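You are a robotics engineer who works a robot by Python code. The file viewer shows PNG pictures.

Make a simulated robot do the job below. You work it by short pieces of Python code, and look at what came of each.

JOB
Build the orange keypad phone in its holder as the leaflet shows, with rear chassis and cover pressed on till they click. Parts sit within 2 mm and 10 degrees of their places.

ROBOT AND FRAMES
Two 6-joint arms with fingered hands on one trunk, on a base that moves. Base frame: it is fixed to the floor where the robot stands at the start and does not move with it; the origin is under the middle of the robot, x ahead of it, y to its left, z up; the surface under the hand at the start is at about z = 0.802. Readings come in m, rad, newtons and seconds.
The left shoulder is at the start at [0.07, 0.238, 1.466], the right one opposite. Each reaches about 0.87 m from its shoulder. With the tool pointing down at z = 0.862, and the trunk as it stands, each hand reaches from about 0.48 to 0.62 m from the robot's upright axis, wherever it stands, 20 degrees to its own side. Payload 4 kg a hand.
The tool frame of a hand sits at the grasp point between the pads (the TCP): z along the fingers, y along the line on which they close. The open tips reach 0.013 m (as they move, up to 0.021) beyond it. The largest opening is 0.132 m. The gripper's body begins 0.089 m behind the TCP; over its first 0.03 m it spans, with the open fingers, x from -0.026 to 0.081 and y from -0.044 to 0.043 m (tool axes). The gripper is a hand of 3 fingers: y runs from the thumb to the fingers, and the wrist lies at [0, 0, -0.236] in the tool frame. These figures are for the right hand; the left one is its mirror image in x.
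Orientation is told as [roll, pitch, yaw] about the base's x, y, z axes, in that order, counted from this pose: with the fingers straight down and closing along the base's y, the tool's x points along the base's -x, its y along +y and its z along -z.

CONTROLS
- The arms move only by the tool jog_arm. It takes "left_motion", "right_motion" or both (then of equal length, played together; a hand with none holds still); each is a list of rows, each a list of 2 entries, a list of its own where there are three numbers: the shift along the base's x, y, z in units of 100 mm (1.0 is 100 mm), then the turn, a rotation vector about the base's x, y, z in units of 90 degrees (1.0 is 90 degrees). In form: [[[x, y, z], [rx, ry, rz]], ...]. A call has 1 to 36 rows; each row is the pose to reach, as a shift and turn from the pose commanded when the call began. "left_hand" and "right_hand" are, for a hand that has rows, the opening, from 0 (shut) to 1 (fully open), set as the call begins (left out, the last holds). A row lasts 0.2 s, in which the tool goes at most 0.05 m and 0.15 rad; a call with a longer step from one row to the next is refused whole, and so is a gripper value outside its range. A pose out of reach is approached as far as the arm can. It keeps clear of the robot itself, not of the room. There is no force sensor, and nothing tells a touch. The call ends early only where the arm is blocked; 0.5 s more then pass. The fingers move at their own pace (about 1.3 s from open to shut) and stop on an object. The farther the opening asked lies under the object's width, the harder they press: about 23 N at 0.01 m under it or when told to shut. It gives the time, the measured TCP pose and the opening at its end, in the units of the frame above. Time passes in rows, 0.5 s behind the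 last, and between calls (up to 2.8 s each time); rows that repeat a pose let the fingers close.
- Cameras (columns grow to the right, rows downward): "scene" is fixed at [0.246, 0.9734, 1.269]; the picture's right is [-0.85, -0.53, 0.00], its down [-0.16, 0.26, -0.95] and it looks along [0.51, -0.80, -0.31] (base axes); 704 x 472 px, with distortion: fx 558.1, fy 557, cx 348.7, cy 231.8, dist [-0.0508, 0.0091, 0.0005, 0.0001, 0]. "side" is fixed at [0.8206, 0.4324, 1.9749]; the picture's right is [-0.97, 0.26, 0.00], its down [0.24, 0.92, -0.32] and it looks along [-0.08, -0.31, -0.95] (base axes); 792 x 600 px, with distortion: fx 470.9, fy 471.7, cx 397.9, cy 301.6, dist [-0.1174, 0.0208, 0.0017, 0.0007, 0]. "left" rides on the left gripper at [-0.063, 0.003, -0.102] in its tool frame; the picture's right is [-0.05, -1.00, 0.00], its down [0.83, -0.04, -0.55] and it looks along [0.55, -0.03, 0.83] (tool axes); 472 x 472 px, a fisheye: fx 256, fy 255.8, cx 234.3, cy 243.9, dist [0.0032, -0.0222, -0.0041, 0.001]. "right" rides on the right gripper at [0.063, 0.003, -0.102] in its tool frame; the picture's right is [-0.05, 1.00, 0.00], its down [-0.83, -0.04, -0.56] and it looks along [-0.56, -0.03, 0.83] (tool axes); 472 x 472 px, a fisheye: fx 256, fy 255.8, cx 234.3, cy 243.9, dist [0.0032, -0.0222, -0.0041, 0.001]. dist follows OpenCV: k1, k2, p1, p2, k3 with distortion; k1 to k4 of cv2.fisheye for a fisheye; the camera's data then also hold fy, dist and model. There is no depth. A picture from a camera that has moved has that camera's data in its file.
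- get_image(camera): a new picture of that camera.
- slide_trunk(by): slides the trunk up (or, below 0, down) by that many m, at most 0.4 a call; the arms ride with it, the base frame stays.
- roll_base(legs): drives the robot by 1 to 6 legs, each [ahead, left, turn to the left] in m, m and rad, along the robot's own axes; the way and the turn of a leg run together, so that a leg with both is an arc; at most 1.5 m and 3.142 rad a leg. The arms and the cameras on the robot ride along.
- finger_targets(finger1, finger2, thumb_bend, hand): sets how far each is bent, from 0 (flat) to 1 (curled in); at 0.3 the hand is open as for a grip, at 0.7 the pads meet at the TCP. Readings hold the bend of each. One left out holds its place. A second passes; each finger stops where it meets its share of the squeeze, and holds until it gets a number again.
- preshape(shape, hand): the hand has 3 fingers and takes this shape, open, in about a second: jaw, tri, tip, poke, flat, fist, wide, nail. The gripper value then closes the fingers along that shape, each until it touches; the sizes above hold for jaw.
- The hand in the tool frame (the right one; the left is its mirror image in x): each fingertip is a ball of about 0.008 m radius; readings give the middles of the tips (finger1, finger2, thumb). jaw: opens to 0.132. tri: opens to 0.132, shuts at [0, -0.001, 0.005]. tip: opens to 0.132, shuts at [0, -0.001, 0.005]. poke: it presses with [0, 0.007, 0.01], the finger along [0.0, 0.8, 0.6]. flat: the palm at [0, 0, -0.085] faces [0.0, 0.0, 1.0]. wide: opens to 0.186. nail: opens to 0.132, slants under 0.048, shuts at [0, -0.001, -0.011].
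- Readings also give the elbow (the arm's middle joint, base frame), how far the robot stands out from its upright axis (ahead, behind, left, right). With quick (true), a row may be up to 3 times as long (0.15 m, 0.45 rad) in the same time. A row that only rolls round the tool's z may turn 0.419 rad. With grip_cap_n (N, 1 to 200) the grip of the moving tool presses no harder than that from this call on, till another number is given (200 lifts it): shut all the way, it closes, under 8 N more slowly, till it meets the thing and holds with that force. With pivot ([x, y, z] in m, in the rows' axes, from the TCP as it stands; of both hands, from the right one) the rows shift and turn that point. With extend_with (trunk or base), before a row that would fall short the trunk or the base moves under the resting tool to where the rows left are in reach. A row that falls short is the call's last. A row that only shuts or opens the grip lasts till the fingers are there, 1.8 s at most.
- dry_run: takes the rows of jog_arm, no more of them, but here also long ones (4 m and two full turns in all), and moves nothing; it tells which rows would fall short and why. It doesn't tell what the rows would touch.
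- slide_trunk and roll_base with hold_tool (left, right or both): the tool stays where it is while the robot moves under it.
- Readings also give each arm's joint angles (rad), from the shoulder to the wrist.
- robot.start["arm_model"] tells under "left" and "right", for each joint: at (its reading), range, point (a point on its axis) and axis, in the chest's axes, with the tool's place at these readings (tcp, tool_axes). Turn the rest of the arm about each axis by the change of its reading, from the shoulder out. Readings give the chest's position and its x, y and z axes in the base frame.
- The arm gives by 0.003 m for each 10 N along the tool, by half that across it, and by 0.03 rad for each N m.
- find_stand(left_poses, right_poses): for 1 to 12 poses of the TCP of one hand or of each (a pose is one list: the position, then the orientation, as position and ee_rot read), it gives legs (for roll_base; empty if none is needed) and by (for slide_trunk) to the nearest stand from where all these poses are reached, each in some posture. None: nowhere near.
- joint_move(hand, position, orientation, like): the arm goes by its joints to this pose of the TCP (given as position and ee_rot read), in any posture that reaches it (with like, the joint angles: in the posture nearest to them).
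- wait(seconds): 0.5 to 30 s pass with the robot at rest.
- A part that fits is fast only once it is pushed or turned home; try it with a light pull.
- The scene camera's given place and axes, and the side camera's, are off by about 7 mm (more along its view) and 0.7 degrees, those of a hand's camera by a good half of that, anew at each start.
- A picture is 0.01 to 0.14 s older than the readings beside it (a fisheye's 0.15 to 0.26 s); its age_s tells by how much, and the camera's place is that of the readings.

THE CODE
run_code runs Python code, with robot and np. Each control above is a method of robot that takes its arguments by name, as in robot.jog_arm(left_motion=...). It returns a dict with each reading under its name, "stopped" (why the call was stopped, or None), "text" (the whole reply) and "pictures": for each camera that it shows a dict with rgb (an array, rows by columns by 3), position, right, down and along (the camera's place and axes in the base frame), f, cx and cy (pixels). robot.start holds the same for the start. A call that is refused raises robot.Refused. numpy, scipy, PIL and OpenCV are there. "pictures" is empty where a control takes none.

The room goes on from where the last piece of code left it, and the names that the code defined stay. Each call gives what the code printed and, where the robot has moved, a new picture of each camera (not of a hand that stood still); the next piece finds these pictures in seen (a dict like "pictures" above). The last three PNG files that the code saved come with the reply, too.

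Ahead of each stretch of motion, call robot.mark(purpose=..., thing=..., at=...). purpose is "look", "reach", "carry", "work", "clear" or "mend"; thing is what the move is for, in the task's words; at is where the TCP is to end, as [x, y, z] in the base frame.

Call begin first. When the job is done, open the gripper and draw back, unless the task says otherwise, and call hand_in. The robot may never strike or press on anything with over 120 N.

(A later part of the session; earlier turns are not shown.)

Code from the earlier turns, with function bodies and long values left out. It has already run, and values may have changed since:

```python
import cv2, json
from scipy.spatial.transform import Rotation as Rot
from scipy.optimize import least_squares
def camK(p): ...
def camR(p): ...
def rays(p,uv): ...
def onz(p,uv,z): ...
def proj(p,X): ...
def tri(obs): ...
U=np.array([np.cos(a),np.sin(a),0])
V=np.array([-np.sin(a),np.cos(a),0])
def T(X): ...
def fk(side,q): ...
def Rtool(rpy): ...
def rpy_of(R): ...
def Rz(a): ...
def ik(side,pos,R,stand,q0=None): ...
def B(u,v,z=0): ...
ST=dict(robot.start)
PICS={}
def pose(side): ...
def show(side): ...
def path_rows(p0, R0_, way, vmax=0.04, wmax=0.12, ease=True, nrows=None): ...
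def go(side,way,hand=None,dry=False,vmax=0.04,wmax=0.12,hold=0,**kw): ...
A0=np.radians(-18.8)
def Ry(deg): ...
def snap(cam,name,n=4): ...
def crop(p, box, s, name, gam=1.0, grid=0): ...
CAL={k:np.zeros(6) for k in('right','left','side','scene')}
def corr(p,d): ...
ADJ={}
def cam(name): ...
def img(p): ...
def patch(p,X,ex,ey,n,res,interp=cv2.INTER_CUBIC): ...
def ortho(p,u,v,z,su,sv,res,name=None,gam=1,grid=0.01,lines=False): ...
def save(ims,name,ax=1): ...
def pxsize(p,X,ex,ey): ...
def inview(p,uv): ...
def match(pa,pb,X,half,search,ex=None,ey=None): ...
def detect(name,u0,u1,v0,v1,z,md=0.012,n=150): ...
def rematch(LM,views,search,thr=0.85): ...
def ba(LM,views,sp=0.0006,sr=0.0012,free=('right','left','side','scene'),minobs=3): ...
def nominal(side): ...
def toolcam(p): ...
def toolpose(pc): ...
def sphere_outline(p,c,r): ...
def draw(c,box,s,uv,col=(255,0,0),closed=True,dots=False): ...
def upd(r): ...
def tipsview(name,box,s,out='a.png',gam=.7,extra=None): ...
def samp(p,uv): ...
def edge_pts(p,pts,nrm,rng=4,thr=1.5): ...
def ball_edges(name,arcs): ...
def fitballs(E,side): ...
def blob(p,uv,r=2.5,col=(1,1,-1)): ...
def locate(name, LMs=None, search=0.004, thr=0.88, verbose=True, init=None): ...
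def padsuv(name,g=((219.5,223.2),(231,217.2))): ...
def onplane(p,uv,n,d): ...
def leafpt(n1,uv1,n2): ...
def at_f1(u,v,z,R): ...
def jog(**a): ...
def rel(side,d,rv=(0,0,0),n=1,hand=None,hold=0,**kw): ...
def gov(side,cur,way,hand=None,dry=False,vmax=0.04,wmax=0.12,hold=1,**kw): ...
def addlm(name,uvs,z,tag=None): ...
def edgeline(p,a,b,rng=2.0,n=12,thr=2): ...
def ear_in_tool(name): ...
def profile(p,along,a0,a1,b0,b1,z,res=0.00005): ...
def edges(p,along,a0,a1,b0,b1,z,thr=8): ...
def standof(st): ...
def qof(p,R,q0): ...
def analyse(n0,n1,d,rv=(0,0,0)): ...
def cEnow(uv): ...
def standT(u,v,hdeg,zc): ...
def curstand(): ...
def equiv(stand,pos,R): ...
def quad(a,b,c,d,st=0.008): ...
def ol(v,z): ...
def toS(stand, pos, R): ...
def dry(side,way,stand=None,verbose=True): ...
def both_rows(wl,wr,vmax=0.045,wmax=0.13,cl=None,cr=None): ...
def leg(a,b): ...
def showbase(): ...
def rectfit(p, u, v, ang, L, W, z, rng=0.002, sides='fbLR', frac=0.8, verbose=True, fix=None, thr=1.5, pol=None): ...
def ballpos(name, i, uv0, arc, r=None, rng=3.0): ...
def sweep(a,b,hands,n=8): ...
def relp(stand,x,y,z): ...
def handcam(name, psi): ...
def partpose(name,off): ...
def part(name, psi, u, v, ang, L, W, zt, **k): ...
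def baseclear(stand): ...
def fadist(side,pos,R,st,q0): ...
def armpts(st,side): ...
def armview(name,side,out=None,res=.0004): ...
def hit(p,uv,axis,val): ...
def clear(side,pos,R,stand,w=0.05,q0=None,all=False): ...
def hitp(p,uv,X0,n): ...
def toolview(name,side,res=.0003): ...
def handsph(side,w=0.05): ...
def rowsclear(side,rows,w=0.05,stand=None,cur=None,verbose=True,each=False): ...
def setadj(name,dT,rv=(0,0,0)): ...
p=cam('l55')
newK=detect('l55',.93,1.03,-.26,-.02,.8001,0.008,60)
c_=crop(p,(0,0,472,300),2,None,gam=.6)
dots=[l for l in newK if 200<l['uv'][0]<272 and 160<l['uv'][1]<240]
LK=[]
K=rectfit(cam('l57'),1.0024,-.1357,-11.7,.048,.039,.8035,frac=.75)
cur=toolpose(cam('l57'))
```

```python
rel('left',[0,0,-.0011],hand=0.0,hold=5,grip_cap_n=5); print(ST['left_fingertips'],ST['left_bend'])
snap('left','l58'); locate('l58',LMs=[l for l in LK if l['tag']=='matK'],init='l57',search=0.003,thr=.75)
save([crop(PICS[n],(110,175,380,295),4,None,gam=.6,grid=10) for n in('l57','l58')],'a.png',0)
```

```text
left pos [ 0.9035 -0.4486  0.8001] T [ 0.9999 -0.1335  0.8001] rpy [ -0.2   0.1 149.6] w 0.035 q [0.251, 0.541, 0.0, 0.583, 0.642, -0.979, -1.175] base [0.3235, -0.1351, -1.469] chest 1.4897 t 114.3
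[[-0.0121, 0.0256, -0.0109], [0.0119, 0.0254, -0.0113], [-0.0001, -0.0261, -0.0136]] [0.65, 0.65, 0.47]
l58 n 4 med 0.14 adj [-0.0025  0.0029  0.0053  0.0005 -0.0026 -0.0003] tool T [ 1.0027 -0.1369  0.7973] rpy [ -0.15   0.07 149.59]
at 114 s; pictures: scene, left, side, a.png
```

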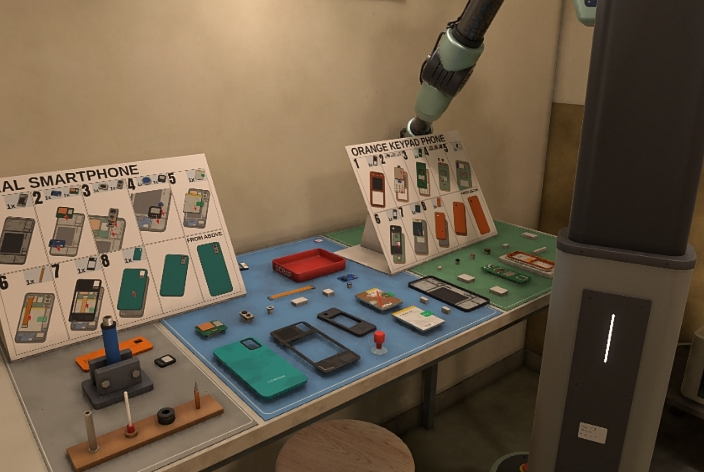

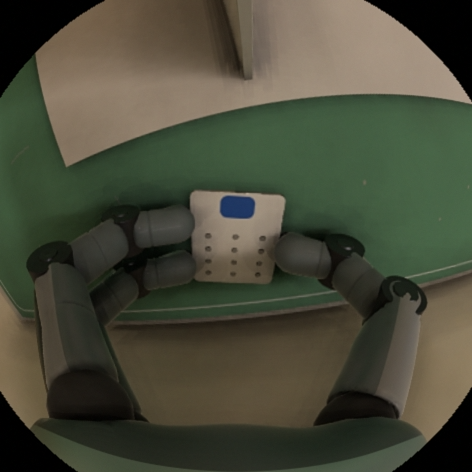

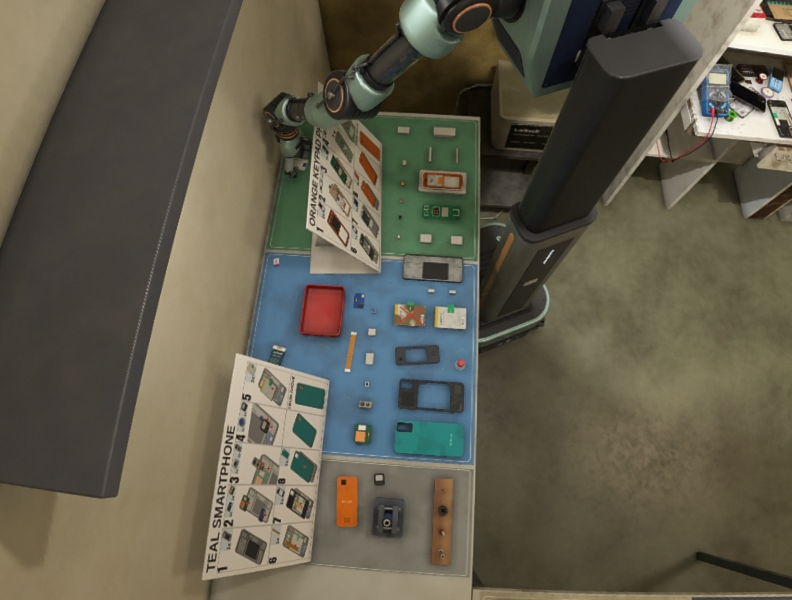

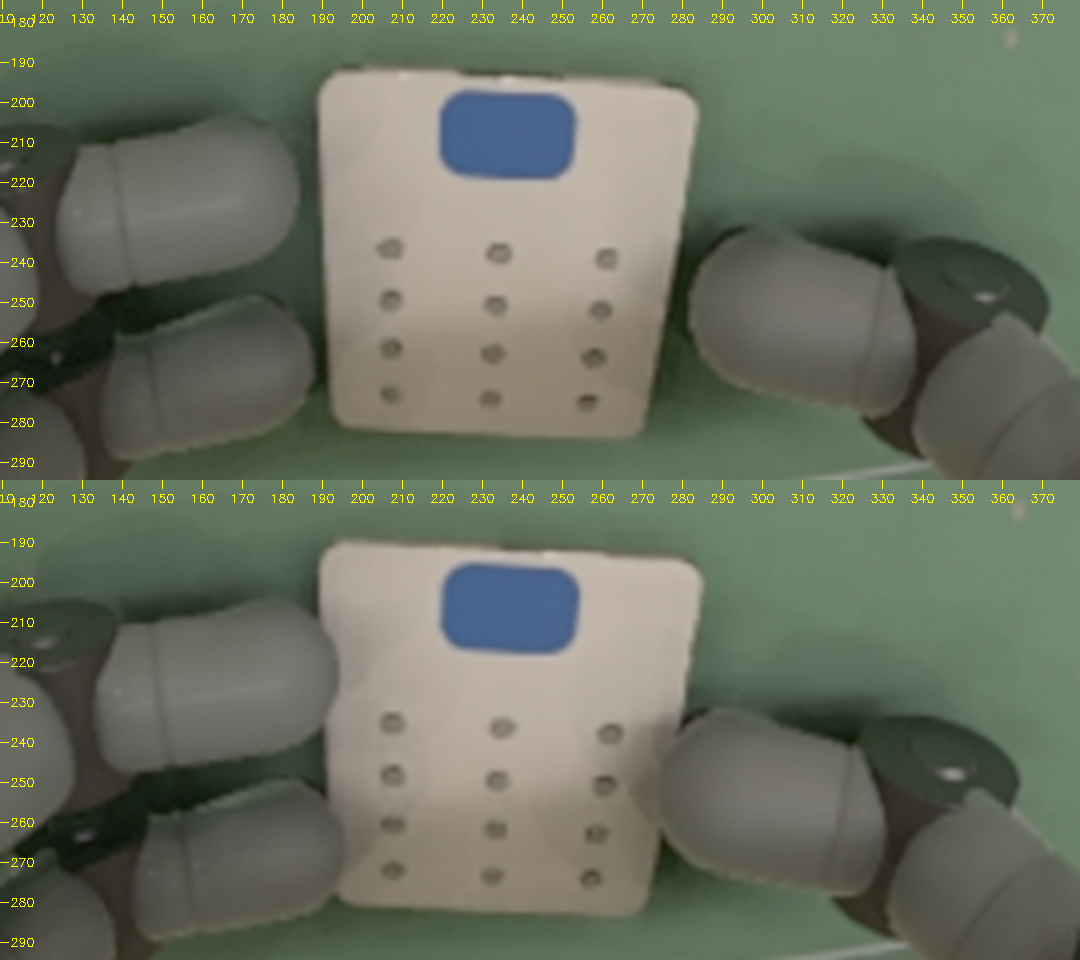

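```python
robot.mark(purpose='carry',thing='keypad',at=B(.5455,-.093,.816).tolist())
rel('left',[0,0,.016],n=3,hold=2); print(ST['left_fingertips'],ST['left_bend'])
snap('left','l59')
save([crop(PICS[n],(110,170,380,295),4,None,gam=.6,grid=10) for n in('l58','l59')],'a.png',0)
```

```text
left pos [ 0.9025 -0.449   0.8123] T [ 0.999  -0.1342  0.8123] rpy [ -0.2   0.  149.5] w 0.0335 q [0.171, 0.567, 0.0, 0.744, 0.654, -1.051, -1.105] base [0.3235, -0.1351, -1.469] chest 1.4894 t 115.4
[[-0.0117, 0.0244, -0.0109], [0.0114, 0.0242, -0.0112], [-0.0005, -0.0257, -0.0117]] [0.65, 0.65, 0.48]
at 115 s; pictures: scene, left, side, a.png
```

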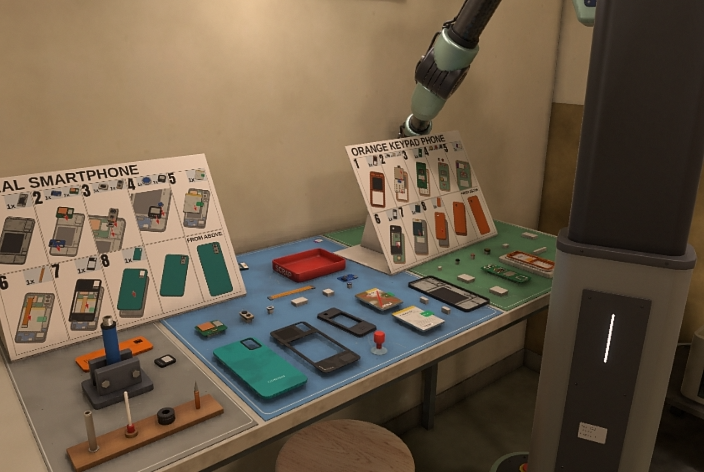

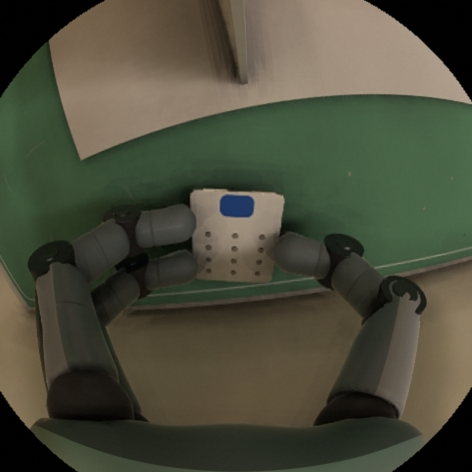

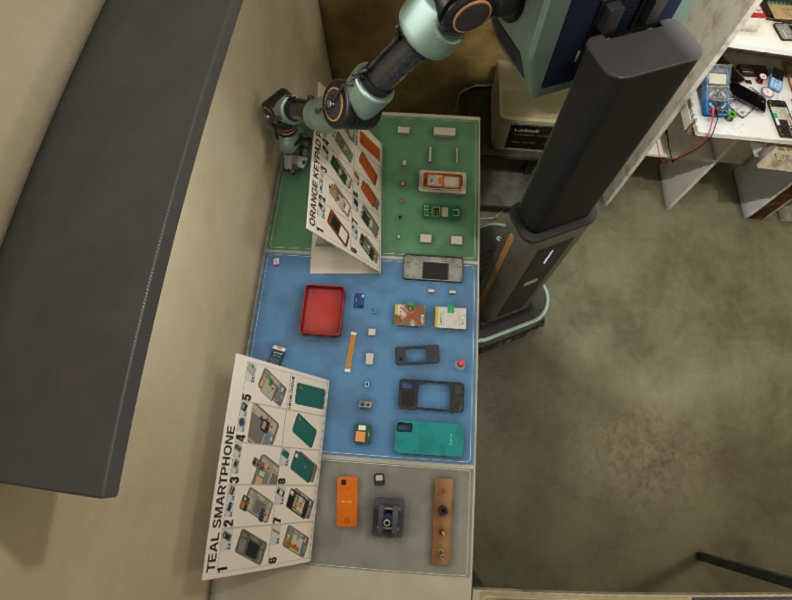

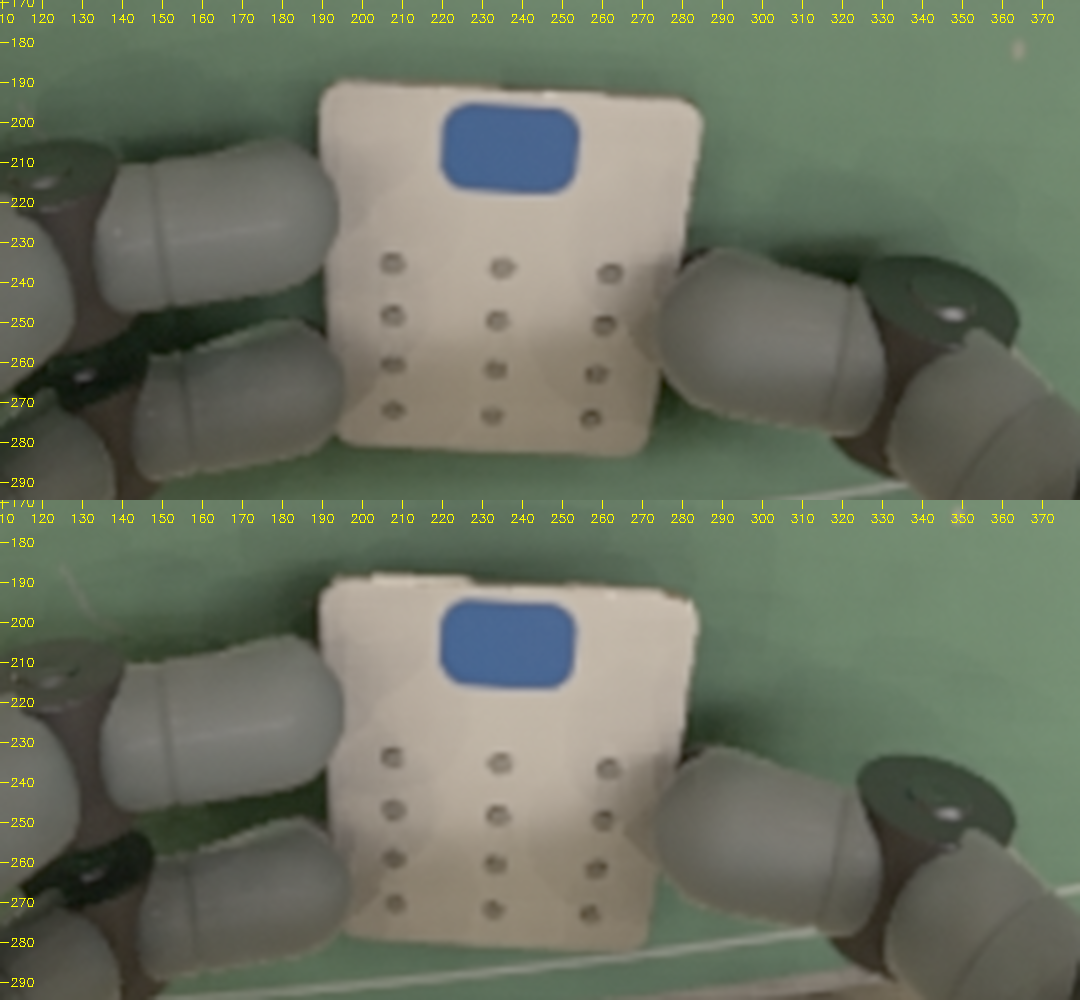

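```python
WL2=standT(.11,-.01,-40,1.4895); print(baseclear(WL2))
pts=[(.5455,-.093,.88,0),(.5455,-.093,.814,0),(.572,.008,.85,0),(.572,.008,.80,0),(.687,-.079,.804,0),(.687,.031,.804,0),(.615,-.093,.815,0),(.53,-.093,.815,0)]
for u,v,z,ps in pts:
    c_,q,e=clear('left',B(u,v,z),Ry(ps),WL2,.045,np.array([.2,0,0,1.2,0,-1.5,2.3])); print((u,v,z),c_,q.round(2),round(e,4))
cur=pose('left'); dT=np.array([-.0027,.002,.002])
pe,Re=toS(WL2,B(.5455,-.093,.885),Ry(0)); print('end now',T(pe),np.degrees(rpy_of(Re)[2]-A0))
way=[(B(.997,-.146,.85),Ry(-191)),(B(.99,-.225,.885),Ry(-186)),(B(.955,-.285,.905),Ry(-155)),(B(.865,-.298,.915),Ry(-105)),(B(.77,-.297,.905),Ry(-62)),(pe,Re)]
rowsK=path_rows(cur[0],cur[1],way,.028,.135); rowsclear('left',rowsK,.036,each=True); print(robot.dry_run(left_motion=rowsK)['text'][:200])
sweep(curstand(),WL2,{'left':(pe,Re,.036),'right':pose('right')+(.012,)},6)
```

```text
('step', 0.116)
(0.5455, -0.093, 0.88) (0.193, 'orange_back', 3) [-0.08 -0.06  0.    1.57 -0.06 -1.5   2.27] 0.0
(0.5455, -0.093, 0.814) (0.163, 'orange', 13) [-0.02 -0.05  0.    1.29 -0.05 -1.28  2.28] 0.0
(0.572, 0.008, 0.85) (0.148, 'orange_back', 3) [-0.19  0.21  0.    1.56  0.21 -1.38  2.27] 0.0
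(0.572, 0.008, 0.8) (0.127, 'orange', 13) [-0.13  0.17  0.    1.34  0.18 -1.22  2.23] 0.0
(0.687, -0.079, 0.804) (0.032, 'orange_back', 3) [ 0.4   0.14  0.    0.68  0.14 -1.1   2.15] 0.0
(0.687, 0.031, 0.804) (0.024, 'orange_back', 3) [ 0.16  0.32  0.    0.96  0.34 -1.15  2.07] 0.0
(0.615, -0.093, 0.815) (0.103, 'orange', 13) [ 0.16  0.05  0.    1.08  0.05 -1.25  2.25] 0.0
(0.53, -0.093, 0.815) (0.176, 'orange', 13) [-0.06 -0.08  0.    1.34 -0.08 -1.28  2.29] 0.0
end now [ 0.7077 -0.2852  0.8849] -25.36750010471793
0 [ 0.998 -0.137  0.829] {'orange': (0.022, 17), 'orange_back': (0.019, 13), 'wall': (0.013, 12)} [ 0.13  0.58  0.    0.84  0.65 -1.11 -1.05]
1 [ 0.997 -0.148  0.852] {'orange': (0.034, 17), 'orange_back': (0.025, 13), 'wall': (0.014, 12)} [ 0.1   0.61  0.    0.97  0.66 -1.18 -0.97]
2 [ 0.996 -0.17   0.866] {'orange': (0.041, 17), 'orange_back': (0.039, 13), 'wall': (0.015, 12)} [ 0.13  0.59  0.    1.    0.63 -1.23 -0.92]
3 [ 0.994 -0.2    0.877] {'orange': (0.034, 13), 'wall': (0.017, 12)} [ 0.2   0.55  0.    0.98  0.57 -1.28 -0.87]
4 [ 0.99  -0.225  0.885] {'orange': (0.026, 13), 'wall': (0.021, 12)} [ 0.26  0.52  0.    0.97  0.52 -1.31 -0.83]
5 [ 0.984 -0.243  0.891] {'orange': (0.033, 13), 'wall': (0.027, 12)} [ 0.29  0.49  0.    0.97  0.48 -1.33 -0.68]
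6 [ 0.976 -0.261  0.897] {'orange': (0.048, 10), 'wall': (0.035, 12)} [ 0.32  0.46  0.    0.97  0.44 -1.36 -0.53]
7 [ 0.967 -0.276  0.902] {'orange': (0.052, 10), 'wall': (0.044, 12)} [ 0.34  0.43  0.    0.99  0.41 -1.38 -0.37]
8 [ 0.956 -0.285  0.905] {'orange': (0.052, 10), 'wall': (0.055, 12)} [ 0.33  0.41  0.    1.02  0.39 -1.4  -0.22]
9 [ 0.943 -0.288  0.907] {'orange': (0.049, 9)} [ 0.31  0.39  0.    1.08  0.38 -1.42 -0.06]
10 [ 0.93  -0.291  0.909] {'orange': (0.045, 9)} [ 0.29  0.38  0.    1.13  0.36 -1.45  0.1 ]
11 [ 0.917 -0.293  0.911] {'orange': (0.043, 9)} [ 0.26  0.36  0.    1.18  0.35 -1.47  0.26]
12 [ 0.903 -0.295  0.913] {'orange': (0.041, 9)} [ 0.23  0.34  0.    1.23  0.33 -1.49  0.42]
13 [ 0.889 -0.296  0.914] {'orange': (0.041, 9)} [ 0.21  0.32  0.    1.28  0.31 -1.51  0.57]
14 [ 0.874 -0.297  0.915] {'orange': (0.043, 9)} [ 0.19  0.3   0.    1.33  0.29 -1.53  0.73]
15 [ 0.859 -0.298  0.915] {'orange': (0.047, 9)} [ 0.16  0.27  0.    1.37  0.26 -1.54  0.88]
16 [ 0.843 -0.299  0.914] {'orange': (0.053, 9)} [ 0.14  0.24  0.    1.41  0.23 -1.55  1.02]
17 [ 0.825 -0.3    0.913] {'orange': (0.059, 9)} [ 0.11  0.2   0.    1.44  0.2  -1.56  1.17]
18 [ 0.807 -0.299  0.911] {'orange': (0.052, 7)} [ 0.09  0.17  0.    1.48  0.16 -1.57  1.31]
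19 [ 0.79  -0.299  0.908] {'orange': (0.046, 4)} [ 0.06  0.13  0.    1.51  0.13 -1.57  1.45]
20 [ 0.774 -0.297  0.906] {'orange': (0.04, 4)} [ 0.04  0.09  0.    1.53  0.09 -1.57  1.59]
21 [ 0.759 -0.296  0.903] {'orange': (0.04, 4)} [ 0.01  0.06  0.    1.55  0.06 -1.57  1.73]
22 [ 0.746 -0.294  0.899] {'orange': (0.045, 4)} [-0.01  0.02  0.    1.57  0.02 -1.56  1.86]
23 [ 0.732 -0.291  0.895] {'orange': (0.051, 3)} [-0.03 -0.01  0.    1.58 -0.01 -1.55  2.  ]
24 [ 0.72  -0.289  0.89 ] {'orange': (0.054, 3)} [-0.06 -0.04  0.    1.59 -0.04 -1.53  2.13]
25 [ 0.712 -0.286  0.887] {'orange': (0.058, 3)} [-0.07 -0.06  0.    1.59 -0.06 -1.52  2.22]
26 [ 0.708 -0.285  0.885] {} [-0.08 -0.06  0.    1.59 -0.06 -1.52  2.27]
left 27 rows; min clear (d,sphere,row) {'orange': (0.022, 17, 0), 'orange_back': (0.019, 13, 0), 'wall': (0.013, 12, 0)} ikerr 0.0 q6 min -1.57 q2 -0.06 0.61 elbow min 0.84 q7 -1.05 2.27
every row is in reach
left fingertips at the last pose, as now bent (base frame): [[0.604, -0.489, 0.897], [0.587, -0.472, 0.897], [0.561, -0.517, 0.898]]
0.0 stool 0.038 [('l', [0.708, -0.285, 0.885], 0.06, 'orange', 3), ('r', [0.259, -0.603, 1.066], 0.227, 'rwall', 12)]
0.2 leg 0.08 [('l', [0.682, -0.241, 0.885], 0.077, 'orange', 3), ('r', [0.264, -0.597, 1.066], 0.233, 'rwall', 12)]
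0.4 leg 0.114 [('l', [0.653, -0.2, 0.885], 0.103, 'orange', 3), ('r', [0.268, -0.591, 1.066], 0.239, 'rwall', 12)]
0.6 step 0.121 [('l', [0.621, -0.161, 0.885], 0.132, 'orange', 3), ('r', [0.271, -0.585, 1.066], 0.245, 'rwall', 12)]
0.8 step 0.119 [('l', [0.585, -0.125, 0.885], 0.161, 'orange_back', 3), ('r', [0.274, -0.579, 1.066], 0.252, 'rwall', 12)]
1.0 step 0.116 [('l', [0.546, -0.093, 0.885], 0.195, 'orange_back', 3), ('r', [0.276, -0.572, 1.066], 0.258, 'rwall', 12)]
at 115 s; pictures: scene, side
```

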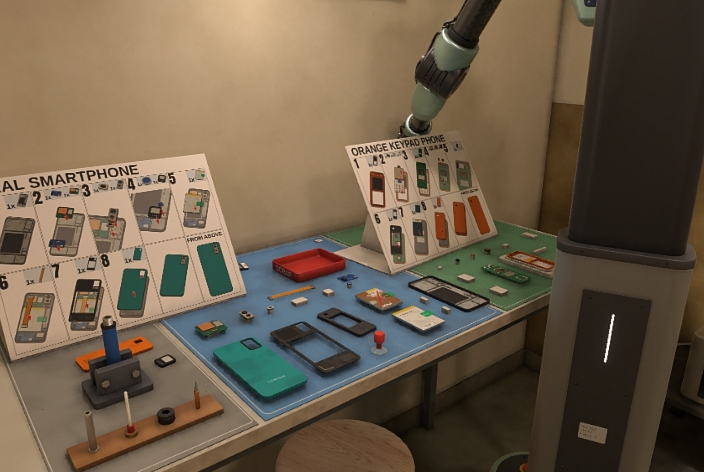

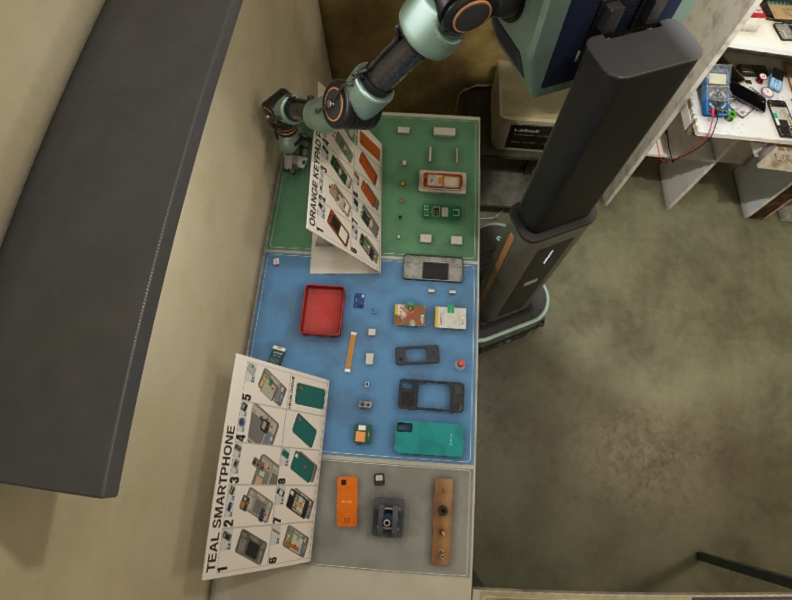

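```python
jog(left_motion=rowsK); show('left'); print(ST['stopped'])
snap('left','l60')
save([crop(PICS[n],(110,170,380,295),4,None,gam=.6,grid=10) for n in('l59','l60')],'a.png',0)
```

```text
left pos [ 0.5787 -0.4964  0.8874] T [ 0.7078 -0.2834  0.8874] rpy [  0.3  -0.1 -44.2] w 0.0319 q [-0.086, -0.054, 0.0, 1.609, -0.058, -1.525, 2.269] base [0.3234, -0.1351, -1.469] chest 1.49 t 121.8
None
at 122 s; pictures: scene, left, side, a.png
```

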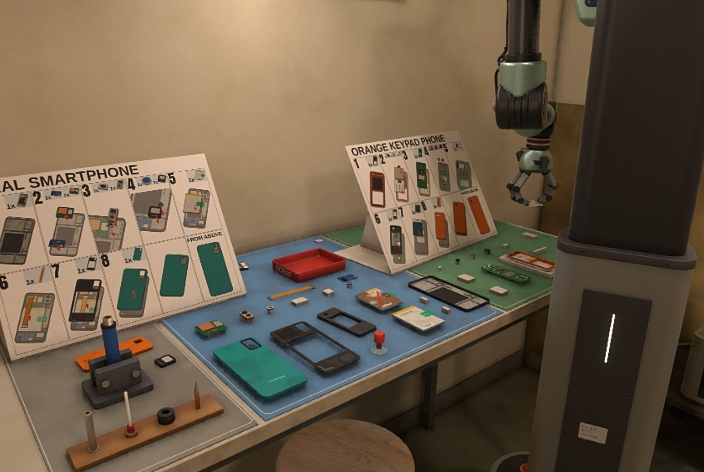

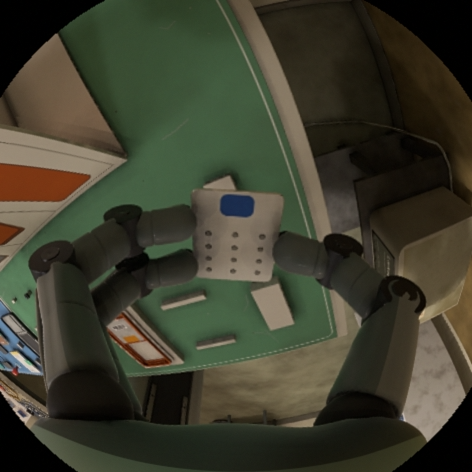

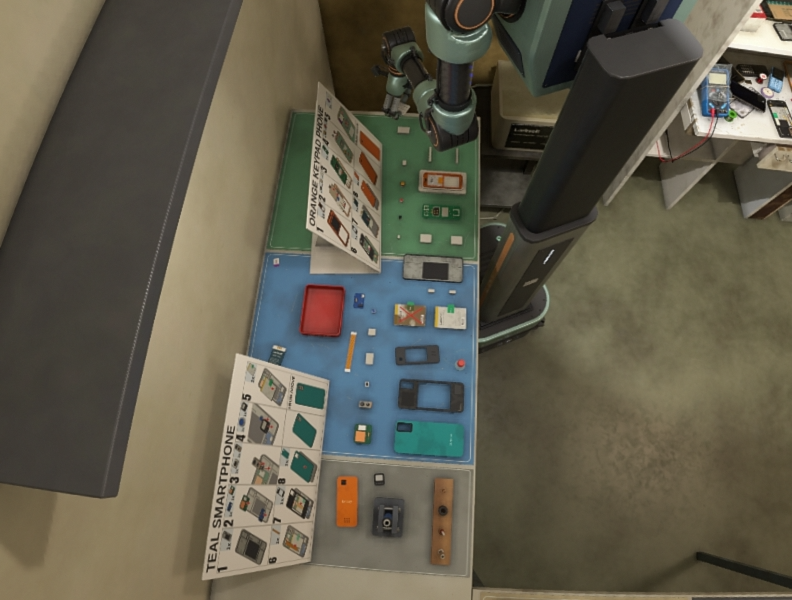

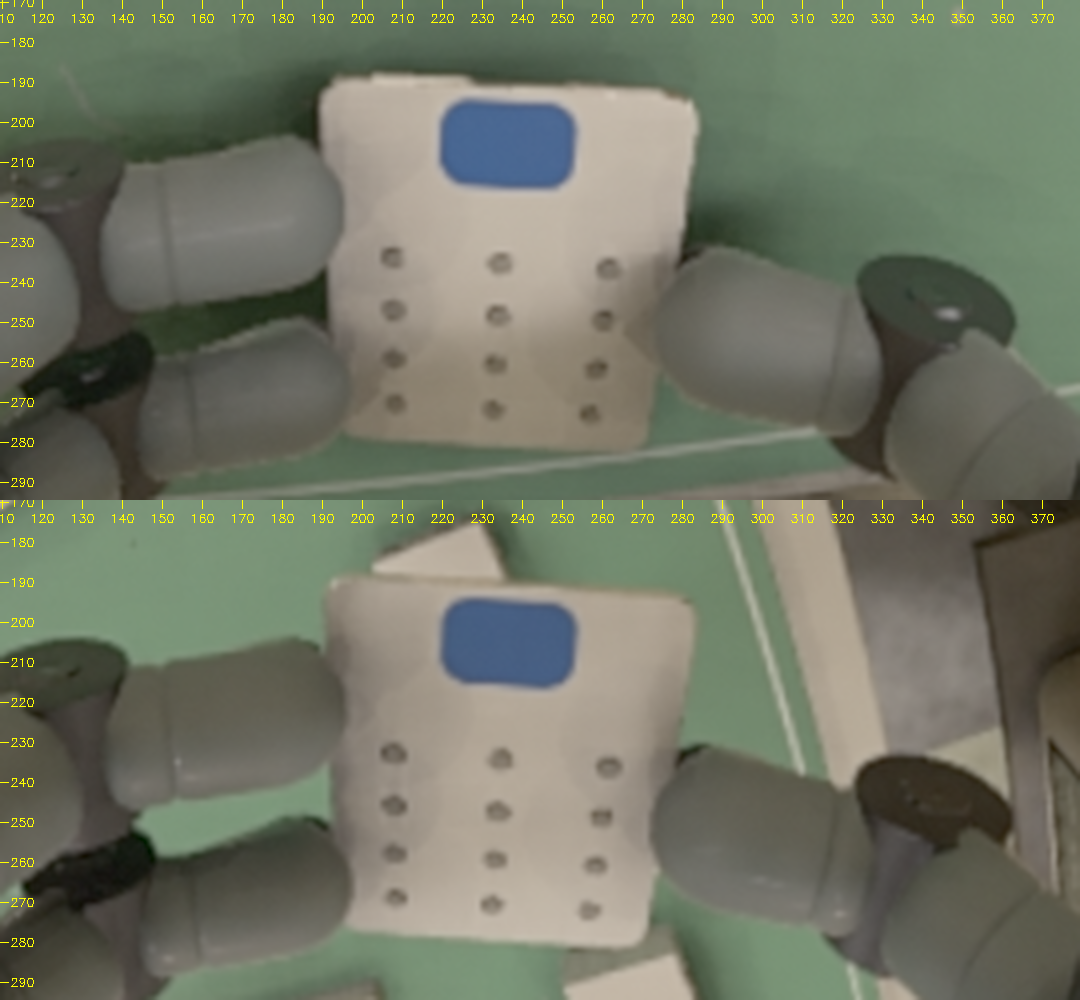

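```python
r=upd(robot.roll_base(legs=[leg(curstand(),WL2)])); showbase(); show('left')
snap('left','l61'); locate('l61',search=0.006)
for n in('l59','l60','l61'):
    for z in(.004,.005):
        print(n,z,end=' '); H=rectfit(handcam(n,0),0,0,0,.048,.0392,z,frac=.85,rng=.002)
save([crop(PICS[n],(110,170,380,295),4,None,gam=.6,grid=10) for n in('l60','l61')],'a.png',0)
```

```text
stand T [ 0.1057 -0.0118] heading rel -39.76 chest 1.4888 stopped None t 124.2
left pos [ 0.4838 -0.2555  0.8873] T [ 0.5403 -0.086   0.8873] rpy [  0.2  -0.2 -18.4] w 0.0319 q [-0.086, -0.054, 0.0, 1.609, -0.056, -1.524, 2.267] base [0.0963, -0.0452, -1.022] chest 1.4888 t 124.2
l61 n 121 med 0.17 adj [ 0.0008 -0.0022  0.0011  0.0023 -0.0022 -0.0036] tool T [ 0.5411 -0.0873  0.886 ] rpy [  0.08   0.11 -18.51]
l59 0.004 rect u -0.28 v -0.77 ang -0.23 L 49.13 W 39.47 {'f': 12, 'b': 7, 'L': 8, 'R': 14}
l59 0.005 rect u 0.36 v -0.74 ang -0.22 L 48.63 W 39.07 {'f': 12, 'b': 9, 'L': 7, 'R': 14}
l60 0.004 rect u 0.02 v -0.43 ang -1.40 L 47.84 W 38.61 {'f': 12, 'b': 20, 'L': 6, 'R': 9}
l60 0.005 rect u 0.62 v -0.76 ang -0.53 L 47.17 W 38.93 {'f': 14, 'b': 16, 'L': 8, 'R': 8}
l61 0.004 rect u 0.29 v -0.52 ang -1.00 L 48.20 W 39.43 {'f': 21, 'b': 20, 'L': 9, 'R': 9}
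l61 0.005 rect u 0.93 v -0.51 ang -0.96 L 47.70 W 39.00 {'f': 19, 'b': 19, 'L': 9, 'R': 9}
at 124 s; pictures: scene, right, left, side, a.png
```

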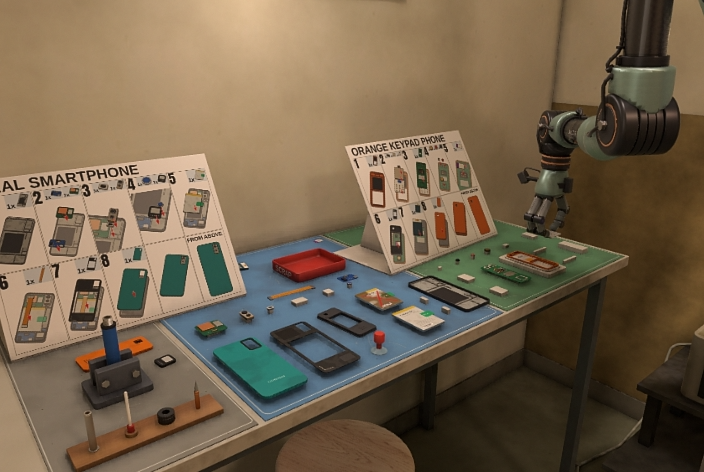

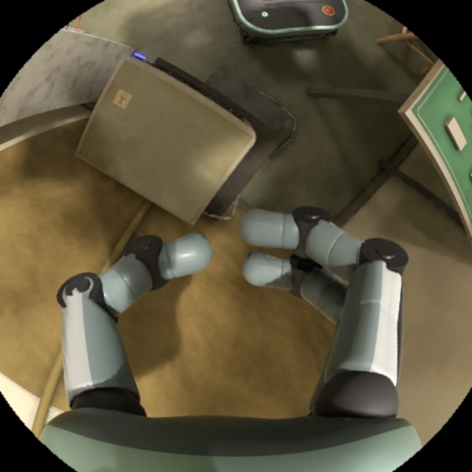

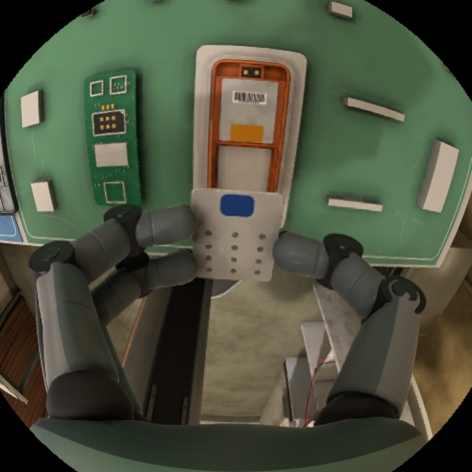

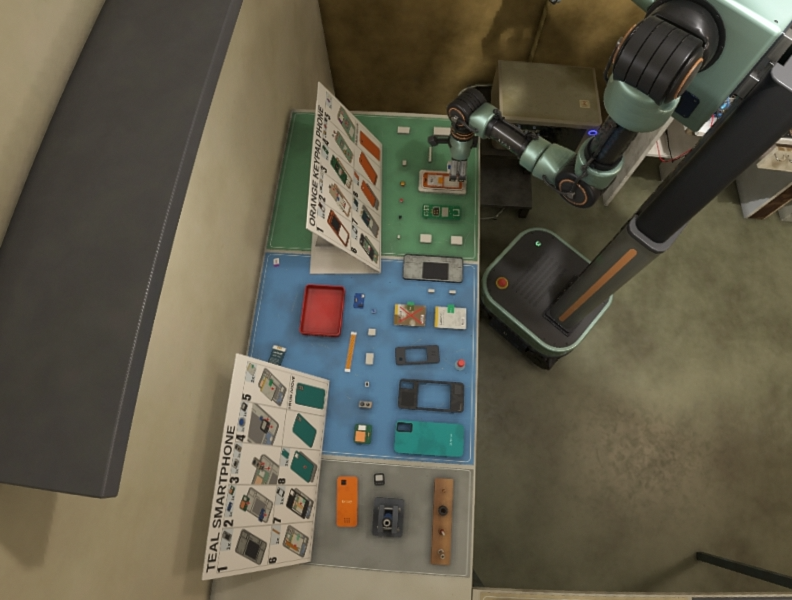

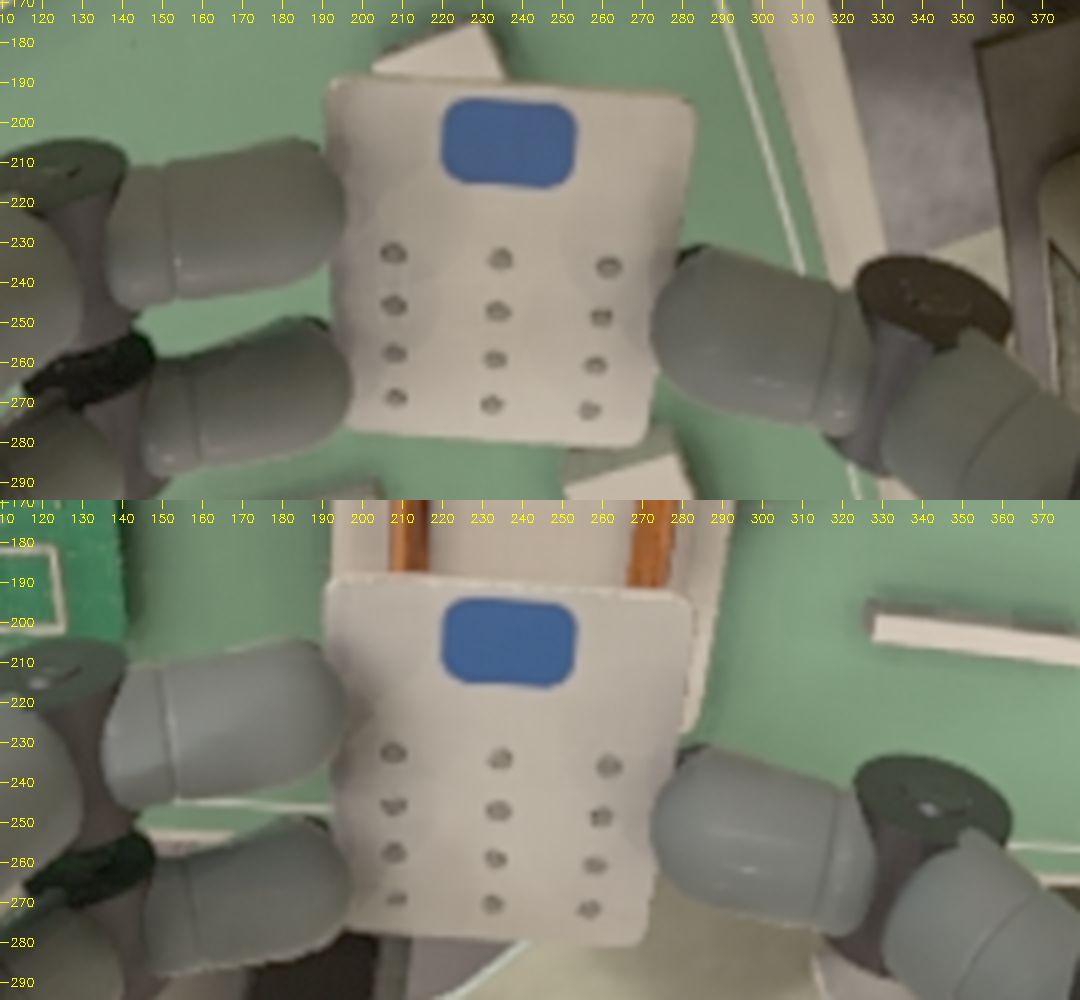

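```python
def darkblob(p,uv,r=4):
    g=p['fl'].mean(2); x,y=np.round(uv).astype(int)
    for it in range(2):
        w=g[y-r:y+r+1,x-r:x+r+1]; bg=np.median(np.r_[w[0],w[-1],w[:,0],w[:,-1]]); m=np.clip(bg-w-.25*(bg-w.min()),0,None); Y,X=np.mgrid[y-r:y+r+1,x-r:x+r+1]
        c=np.array([(m*X).sum(),(m*Y).sum()])/m.sum(); x,y=np.round(c).astype(int)
    return c
def blueblob(p,uv,r=24):
    x,y=np.round(uv).astype(int); w=p['fl'][y-r:y+r+1,x-r:x+r+1]; b=(w[...,2]-w[...,0]); m=np.clip((b-np.percentile(b,30))/(b.max()*.8-np.percentile(b,30)),0,1); m[m<.3]=0; Y,X=np.mgrid[y-r:y+r+1,x-r:x+r+1]; return np.array([(m*X).sum(),(m*Y).sum()])/m.sum()
d57=[(207,236.5),(234,238),(261,239),(207,249.5),(233.5,251),(259.5,252),(207,261.5),(232.5,262.5),(258,264),(207,273),(232,274),(256,275)]
p=cam('l57'); K=rectfit(p,1.0024,-.1357,-11.7,.048,.039,.8035,frac=.75)
X=np.array([T(onz(p,darkblob(p,uv),.8035)) for uv in d57]); a=np.radians(K[2]+180); Rk=np.array([[np.cos(a),np.sin(a)],[-np.sin(a),np.cos(a)]])
KP=(X[:,:2]-K[:2])@Rk.T; print((KP*1e3).round(2))
def pnp(p,P,uv,x0,zfix=None,tilt=0.03):
    # planar pattern P (n x 2, own axes) -> centre (T), angle, tilts
    def mk(x): 
        R=Rot.from_rotvec([x[4],x[5],0]).as_matrix()@Rz(x[3]); Y=np.c_[P,np.zeros(len(P))]@R.T+x[:3]; return Y[:,:1]*U+Y[:,1:2]*V+Y[:,2:]*np.array([0,0,1.])
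    def f(x): return np.r_[(proj(p,mk(x))-uv).ravel()/.2,x[4:]/tilt,[] if zfix is None else [(x[2]-zfix[0])/zfix[1]]]
    s=least_squares(f,np.r_[x0[:3],np.radians(x0[3]),0,0],x_scale=[1e-3]*3+[.02]*3,loss='soft_l1'); x=s.x
    print('pnp',(x[:3]*1e3).round(2),'ang %.2f tilt %.2f %.2f rms %.2f'%(*np.degrees(x[3:]),np.sqrt(np.mean((s.fun[:2*len(P)]*.2)**2)))); return x
d61=[(207.5,232.5),(234.5,234),(262,236),(208,245.5),(234,247),(260,248.5),(208,257.5),(233,259),(258.5,260.5),(208.5,269),(232.5,270.5),(257,272)]
for n in('l58','l59','l60','l61'):
    hc=handcam(n,0); off=(0,3) if n=='l58' else (0,0); xk=pnp(hc,KP,np.array([darkblob(hc,np.array(uv)+off) for uv in d61]),(0,0,.005,0))
for n,z in[('r36',.81485),('l53',.81485),('r32',.81485)]:
    print(n,'u',[(float(a),b) for a,b in edges(cam(n),'u',.512,.576,-.10,-.085,z,thr=15)])
    print(n,'v',[(float(a),b) for a,b in edges(cam(n),'v',-.12,-.066,.535,.56,z,thr=15)])
```

```text
rect u 1002.43 v -135.82 ang -11.69 L 48.11 W 39.30 {'f': 18, 'b': 19, 'L': 25, 'R': 25}
[[  2.84  12.18]
 [  2.94   0.04]
 [  2.95 -12.04]
 [ -4.04  12.21]
 [ -4.11  -0.02]
 [ -4.27 -12.23]
 [-11.2   12.03]
 [-11.25  -0.01]
 [-11.06 -12.16]
 [-18.33  12.35]
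 [-18.22  -0.11]
 [-17.98 -12.08]]
pnp [ 0.62 -0.8   6.8 ] ang -0.27 tilt 0.07 -0.71 rms 0.32
pnp [ 0.7  -0.65  5.92] ang 0.24 tilt -1.30 -1.18 rms 0.34
pnp [ 0.09 -0.73  3.97] ang 0.05 tilt -1.64 -0.71 rms 0.29
pnp [ 0.87 -0.65  5.27] ang -0.31 tilt -1.38 -1.49 rms 0.39
r36 u [(513.75, -178), (514.5, 106), (516.35, -140), (519.65, 128), (520.95, -125), (521.8, 52), (524.2, 160), (525.75, 23), (528.0, 19), (566.9, -137), (569.25, -71), (570.0, 59), (571.05, -25), (573.05, -135)]
r36 v [(-118.3, -170), (-117.6, 106), (-116.05, -81), (-115.2, 45), (-113.2, -62), (-112.5, 33), (-110.7, 163), (-108.15, 20), (-77.25, -21), (-75.6, -213), (-73.7, -59), (-72.95, 125), (-70.9, -103), (-70.05, 125), (-68.45, -116), (-67.6, 191)]
l53 u [(513.6, -68), (515.55, -84), (519.3, 79), (520.7, -73), (522.15, 61), (523.85, -28), (525.3, 114), (568.35, -84), (569.85, 55), (570.95, -29), (572.1, 74)]
l53 v [(-118.6, -123), (-116.3, 104), (-114.85, -44), (-112.05, 88), (-77.2, -91), (-75.8, 16), (-74.4, -20), (-73.1, 16)]
r32 u [(512.5, -35), (513.8, -152), (514.5, 91), (516.25, -139), (519.55, 123), (520.85, -124), (521.7, 50), (524.05, 153), (525.6, 23), (566.8, -136), (569.05, -56), (569.95, 61), (570.95, -38), (572.9, -114)]
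r32 v [(-118.35, -168), (-117.55, 118), (-115.95, -78), (-115.05, 35), (-113.2, -48), (-112.45, 41), (-110.7, 132), (-108.1, 22), (-77.4, -24), (-75.55, -207), (-74.75, 33), (-73.7, -54), (-72.85, 104), (-70.8, -104), (-69.95, 116), (-68.45, -76), (-67.65, 155)]
at 124 s; pictures: none, as the robot has not moved
```

```python
cur=toolpose(cam('l61'))
gov('left',cur,[(B(.5448,-.092,.84),Ry(.5)),(B(.5450,-.0925,.8205),Ry(.5))],vmax=.016,hold=2)
snap('left','l62'); locate('l62',init='l61',search=0.004)
def keyp(n):
    hc=handcam(n,0); xk=pnp(hc,KP,np.array([darkblob(hc,np.array(uv)) for uv in d61]),(0,0,.005,0),zfix=(.0047,.0002))
    part(n,0,.0005,-.0006,-.3,.048,.0392,.0047,frac=.85,rng=.0012)
keyp('l62')
ortho(cam('l62'),.55,-.093,.8148,.09,.07,.0001,'a.png',gam=.7,grid=.005)
```

```text
left pos [ 0.4869 -0.2609  0.8206] T [ 0.545  -0.0901  0.8206] rpy [  0.2  -0.1 -18.4] w 0.0319 q [-0.014, -0.045, 0.0, 1.318, -0.049, -1.306, 2.283] base [0.0964, -0.0452, -1.022] chest 1.4897 t 125.8
l62 n 83 med 0.17 adj [ 0.0023 -0.0008  0.0021  0.001  -0.0019 -0.0045] tool T [ 0.5446 -0.0924  0.8196] rpy [  0.08   0.06 -18.54]
pnp [ 0.59 -0.97  4.73] ang -0.36 tilt -1.43 -1.09 rms 0.39
rect u 0.80 v -1.08 ang 0.07 L 47.56 W 38.76 {'f': 19, 'b': 11, 'L': 12, 'R': 20}
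part at [545.37 -93.44 824.29] ang 0.33
at 126 s; pictures: scene, left, side, a.png
```

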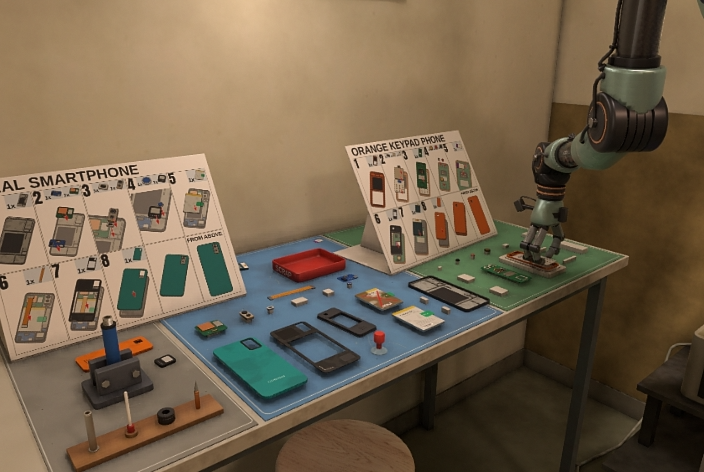

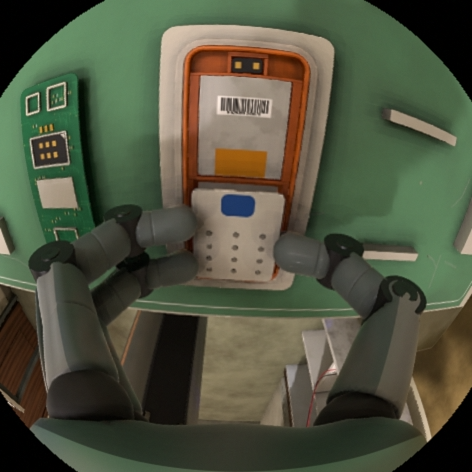

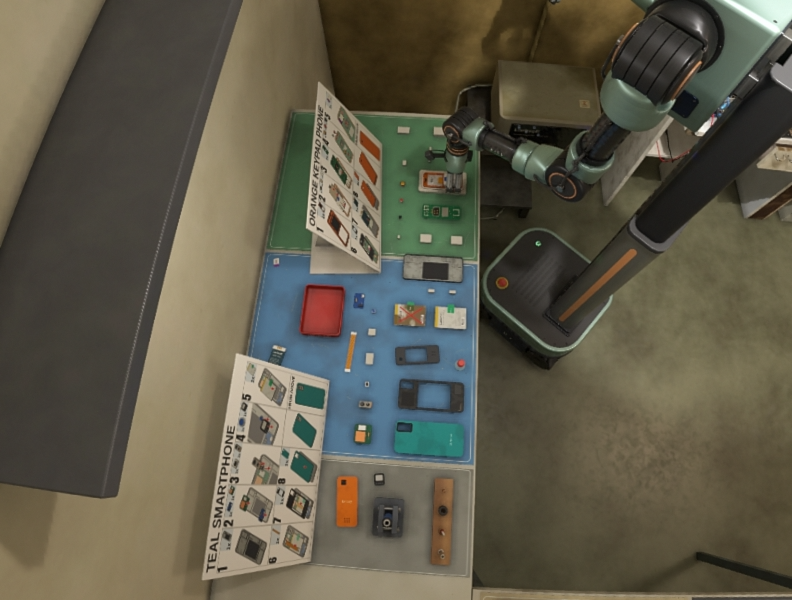

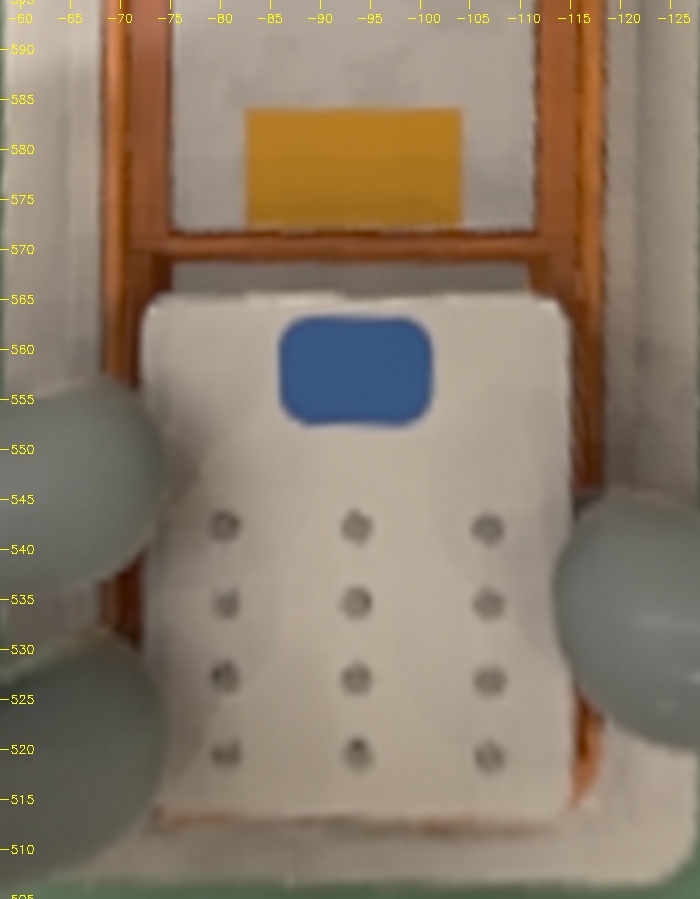

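```python
rel('left',B(.0001,.0003,-.0049),rv=(0,0,np.radians(-.2)),n=2,hold=2)
snap('left','l63'); locate('l63',init='l62',search=0.003); keyp('l63')
ortho(cam('l63'),.55,-.093,.8148,.09,.07,.0001,'a.png',gam=.7,grid=.005)
```

```text
left pos [ 0.4879 -0.2618  0.8173] T [ 0.5462 -0.0906  0.8173] rpy [  0.3   0.1 -18.4] w 0.0319 q [-0.01, -0.044, 0.0, 1.304, -0.049, -1.295, 2.283] base [0.0963, -0.0452, -1.022] chest 1.4897 t 126.7
l63 n 76 med 0.17 adj [ 0.0027  0.0005  0.0029 -0.0014 -0.0007 -0.0042] tool T [ 0.5439 -0.0919  0.8163] rpy [  0.08   0.08 -18.54]
pnp [ 0.58 -0.97  4.72] ang -0.33 tilt -1.48 -1.15 rms 0.38
rect u 0.63 v -1.06 ang 0.19 L 47.50 W 38.92 {'f': 16, 'b': 14, 'L': 14, 'R': 21}
part at [544.57 -93.01 821.  ] ang 0.44
at 127 s; pictures: scene, left, side, a.png
```

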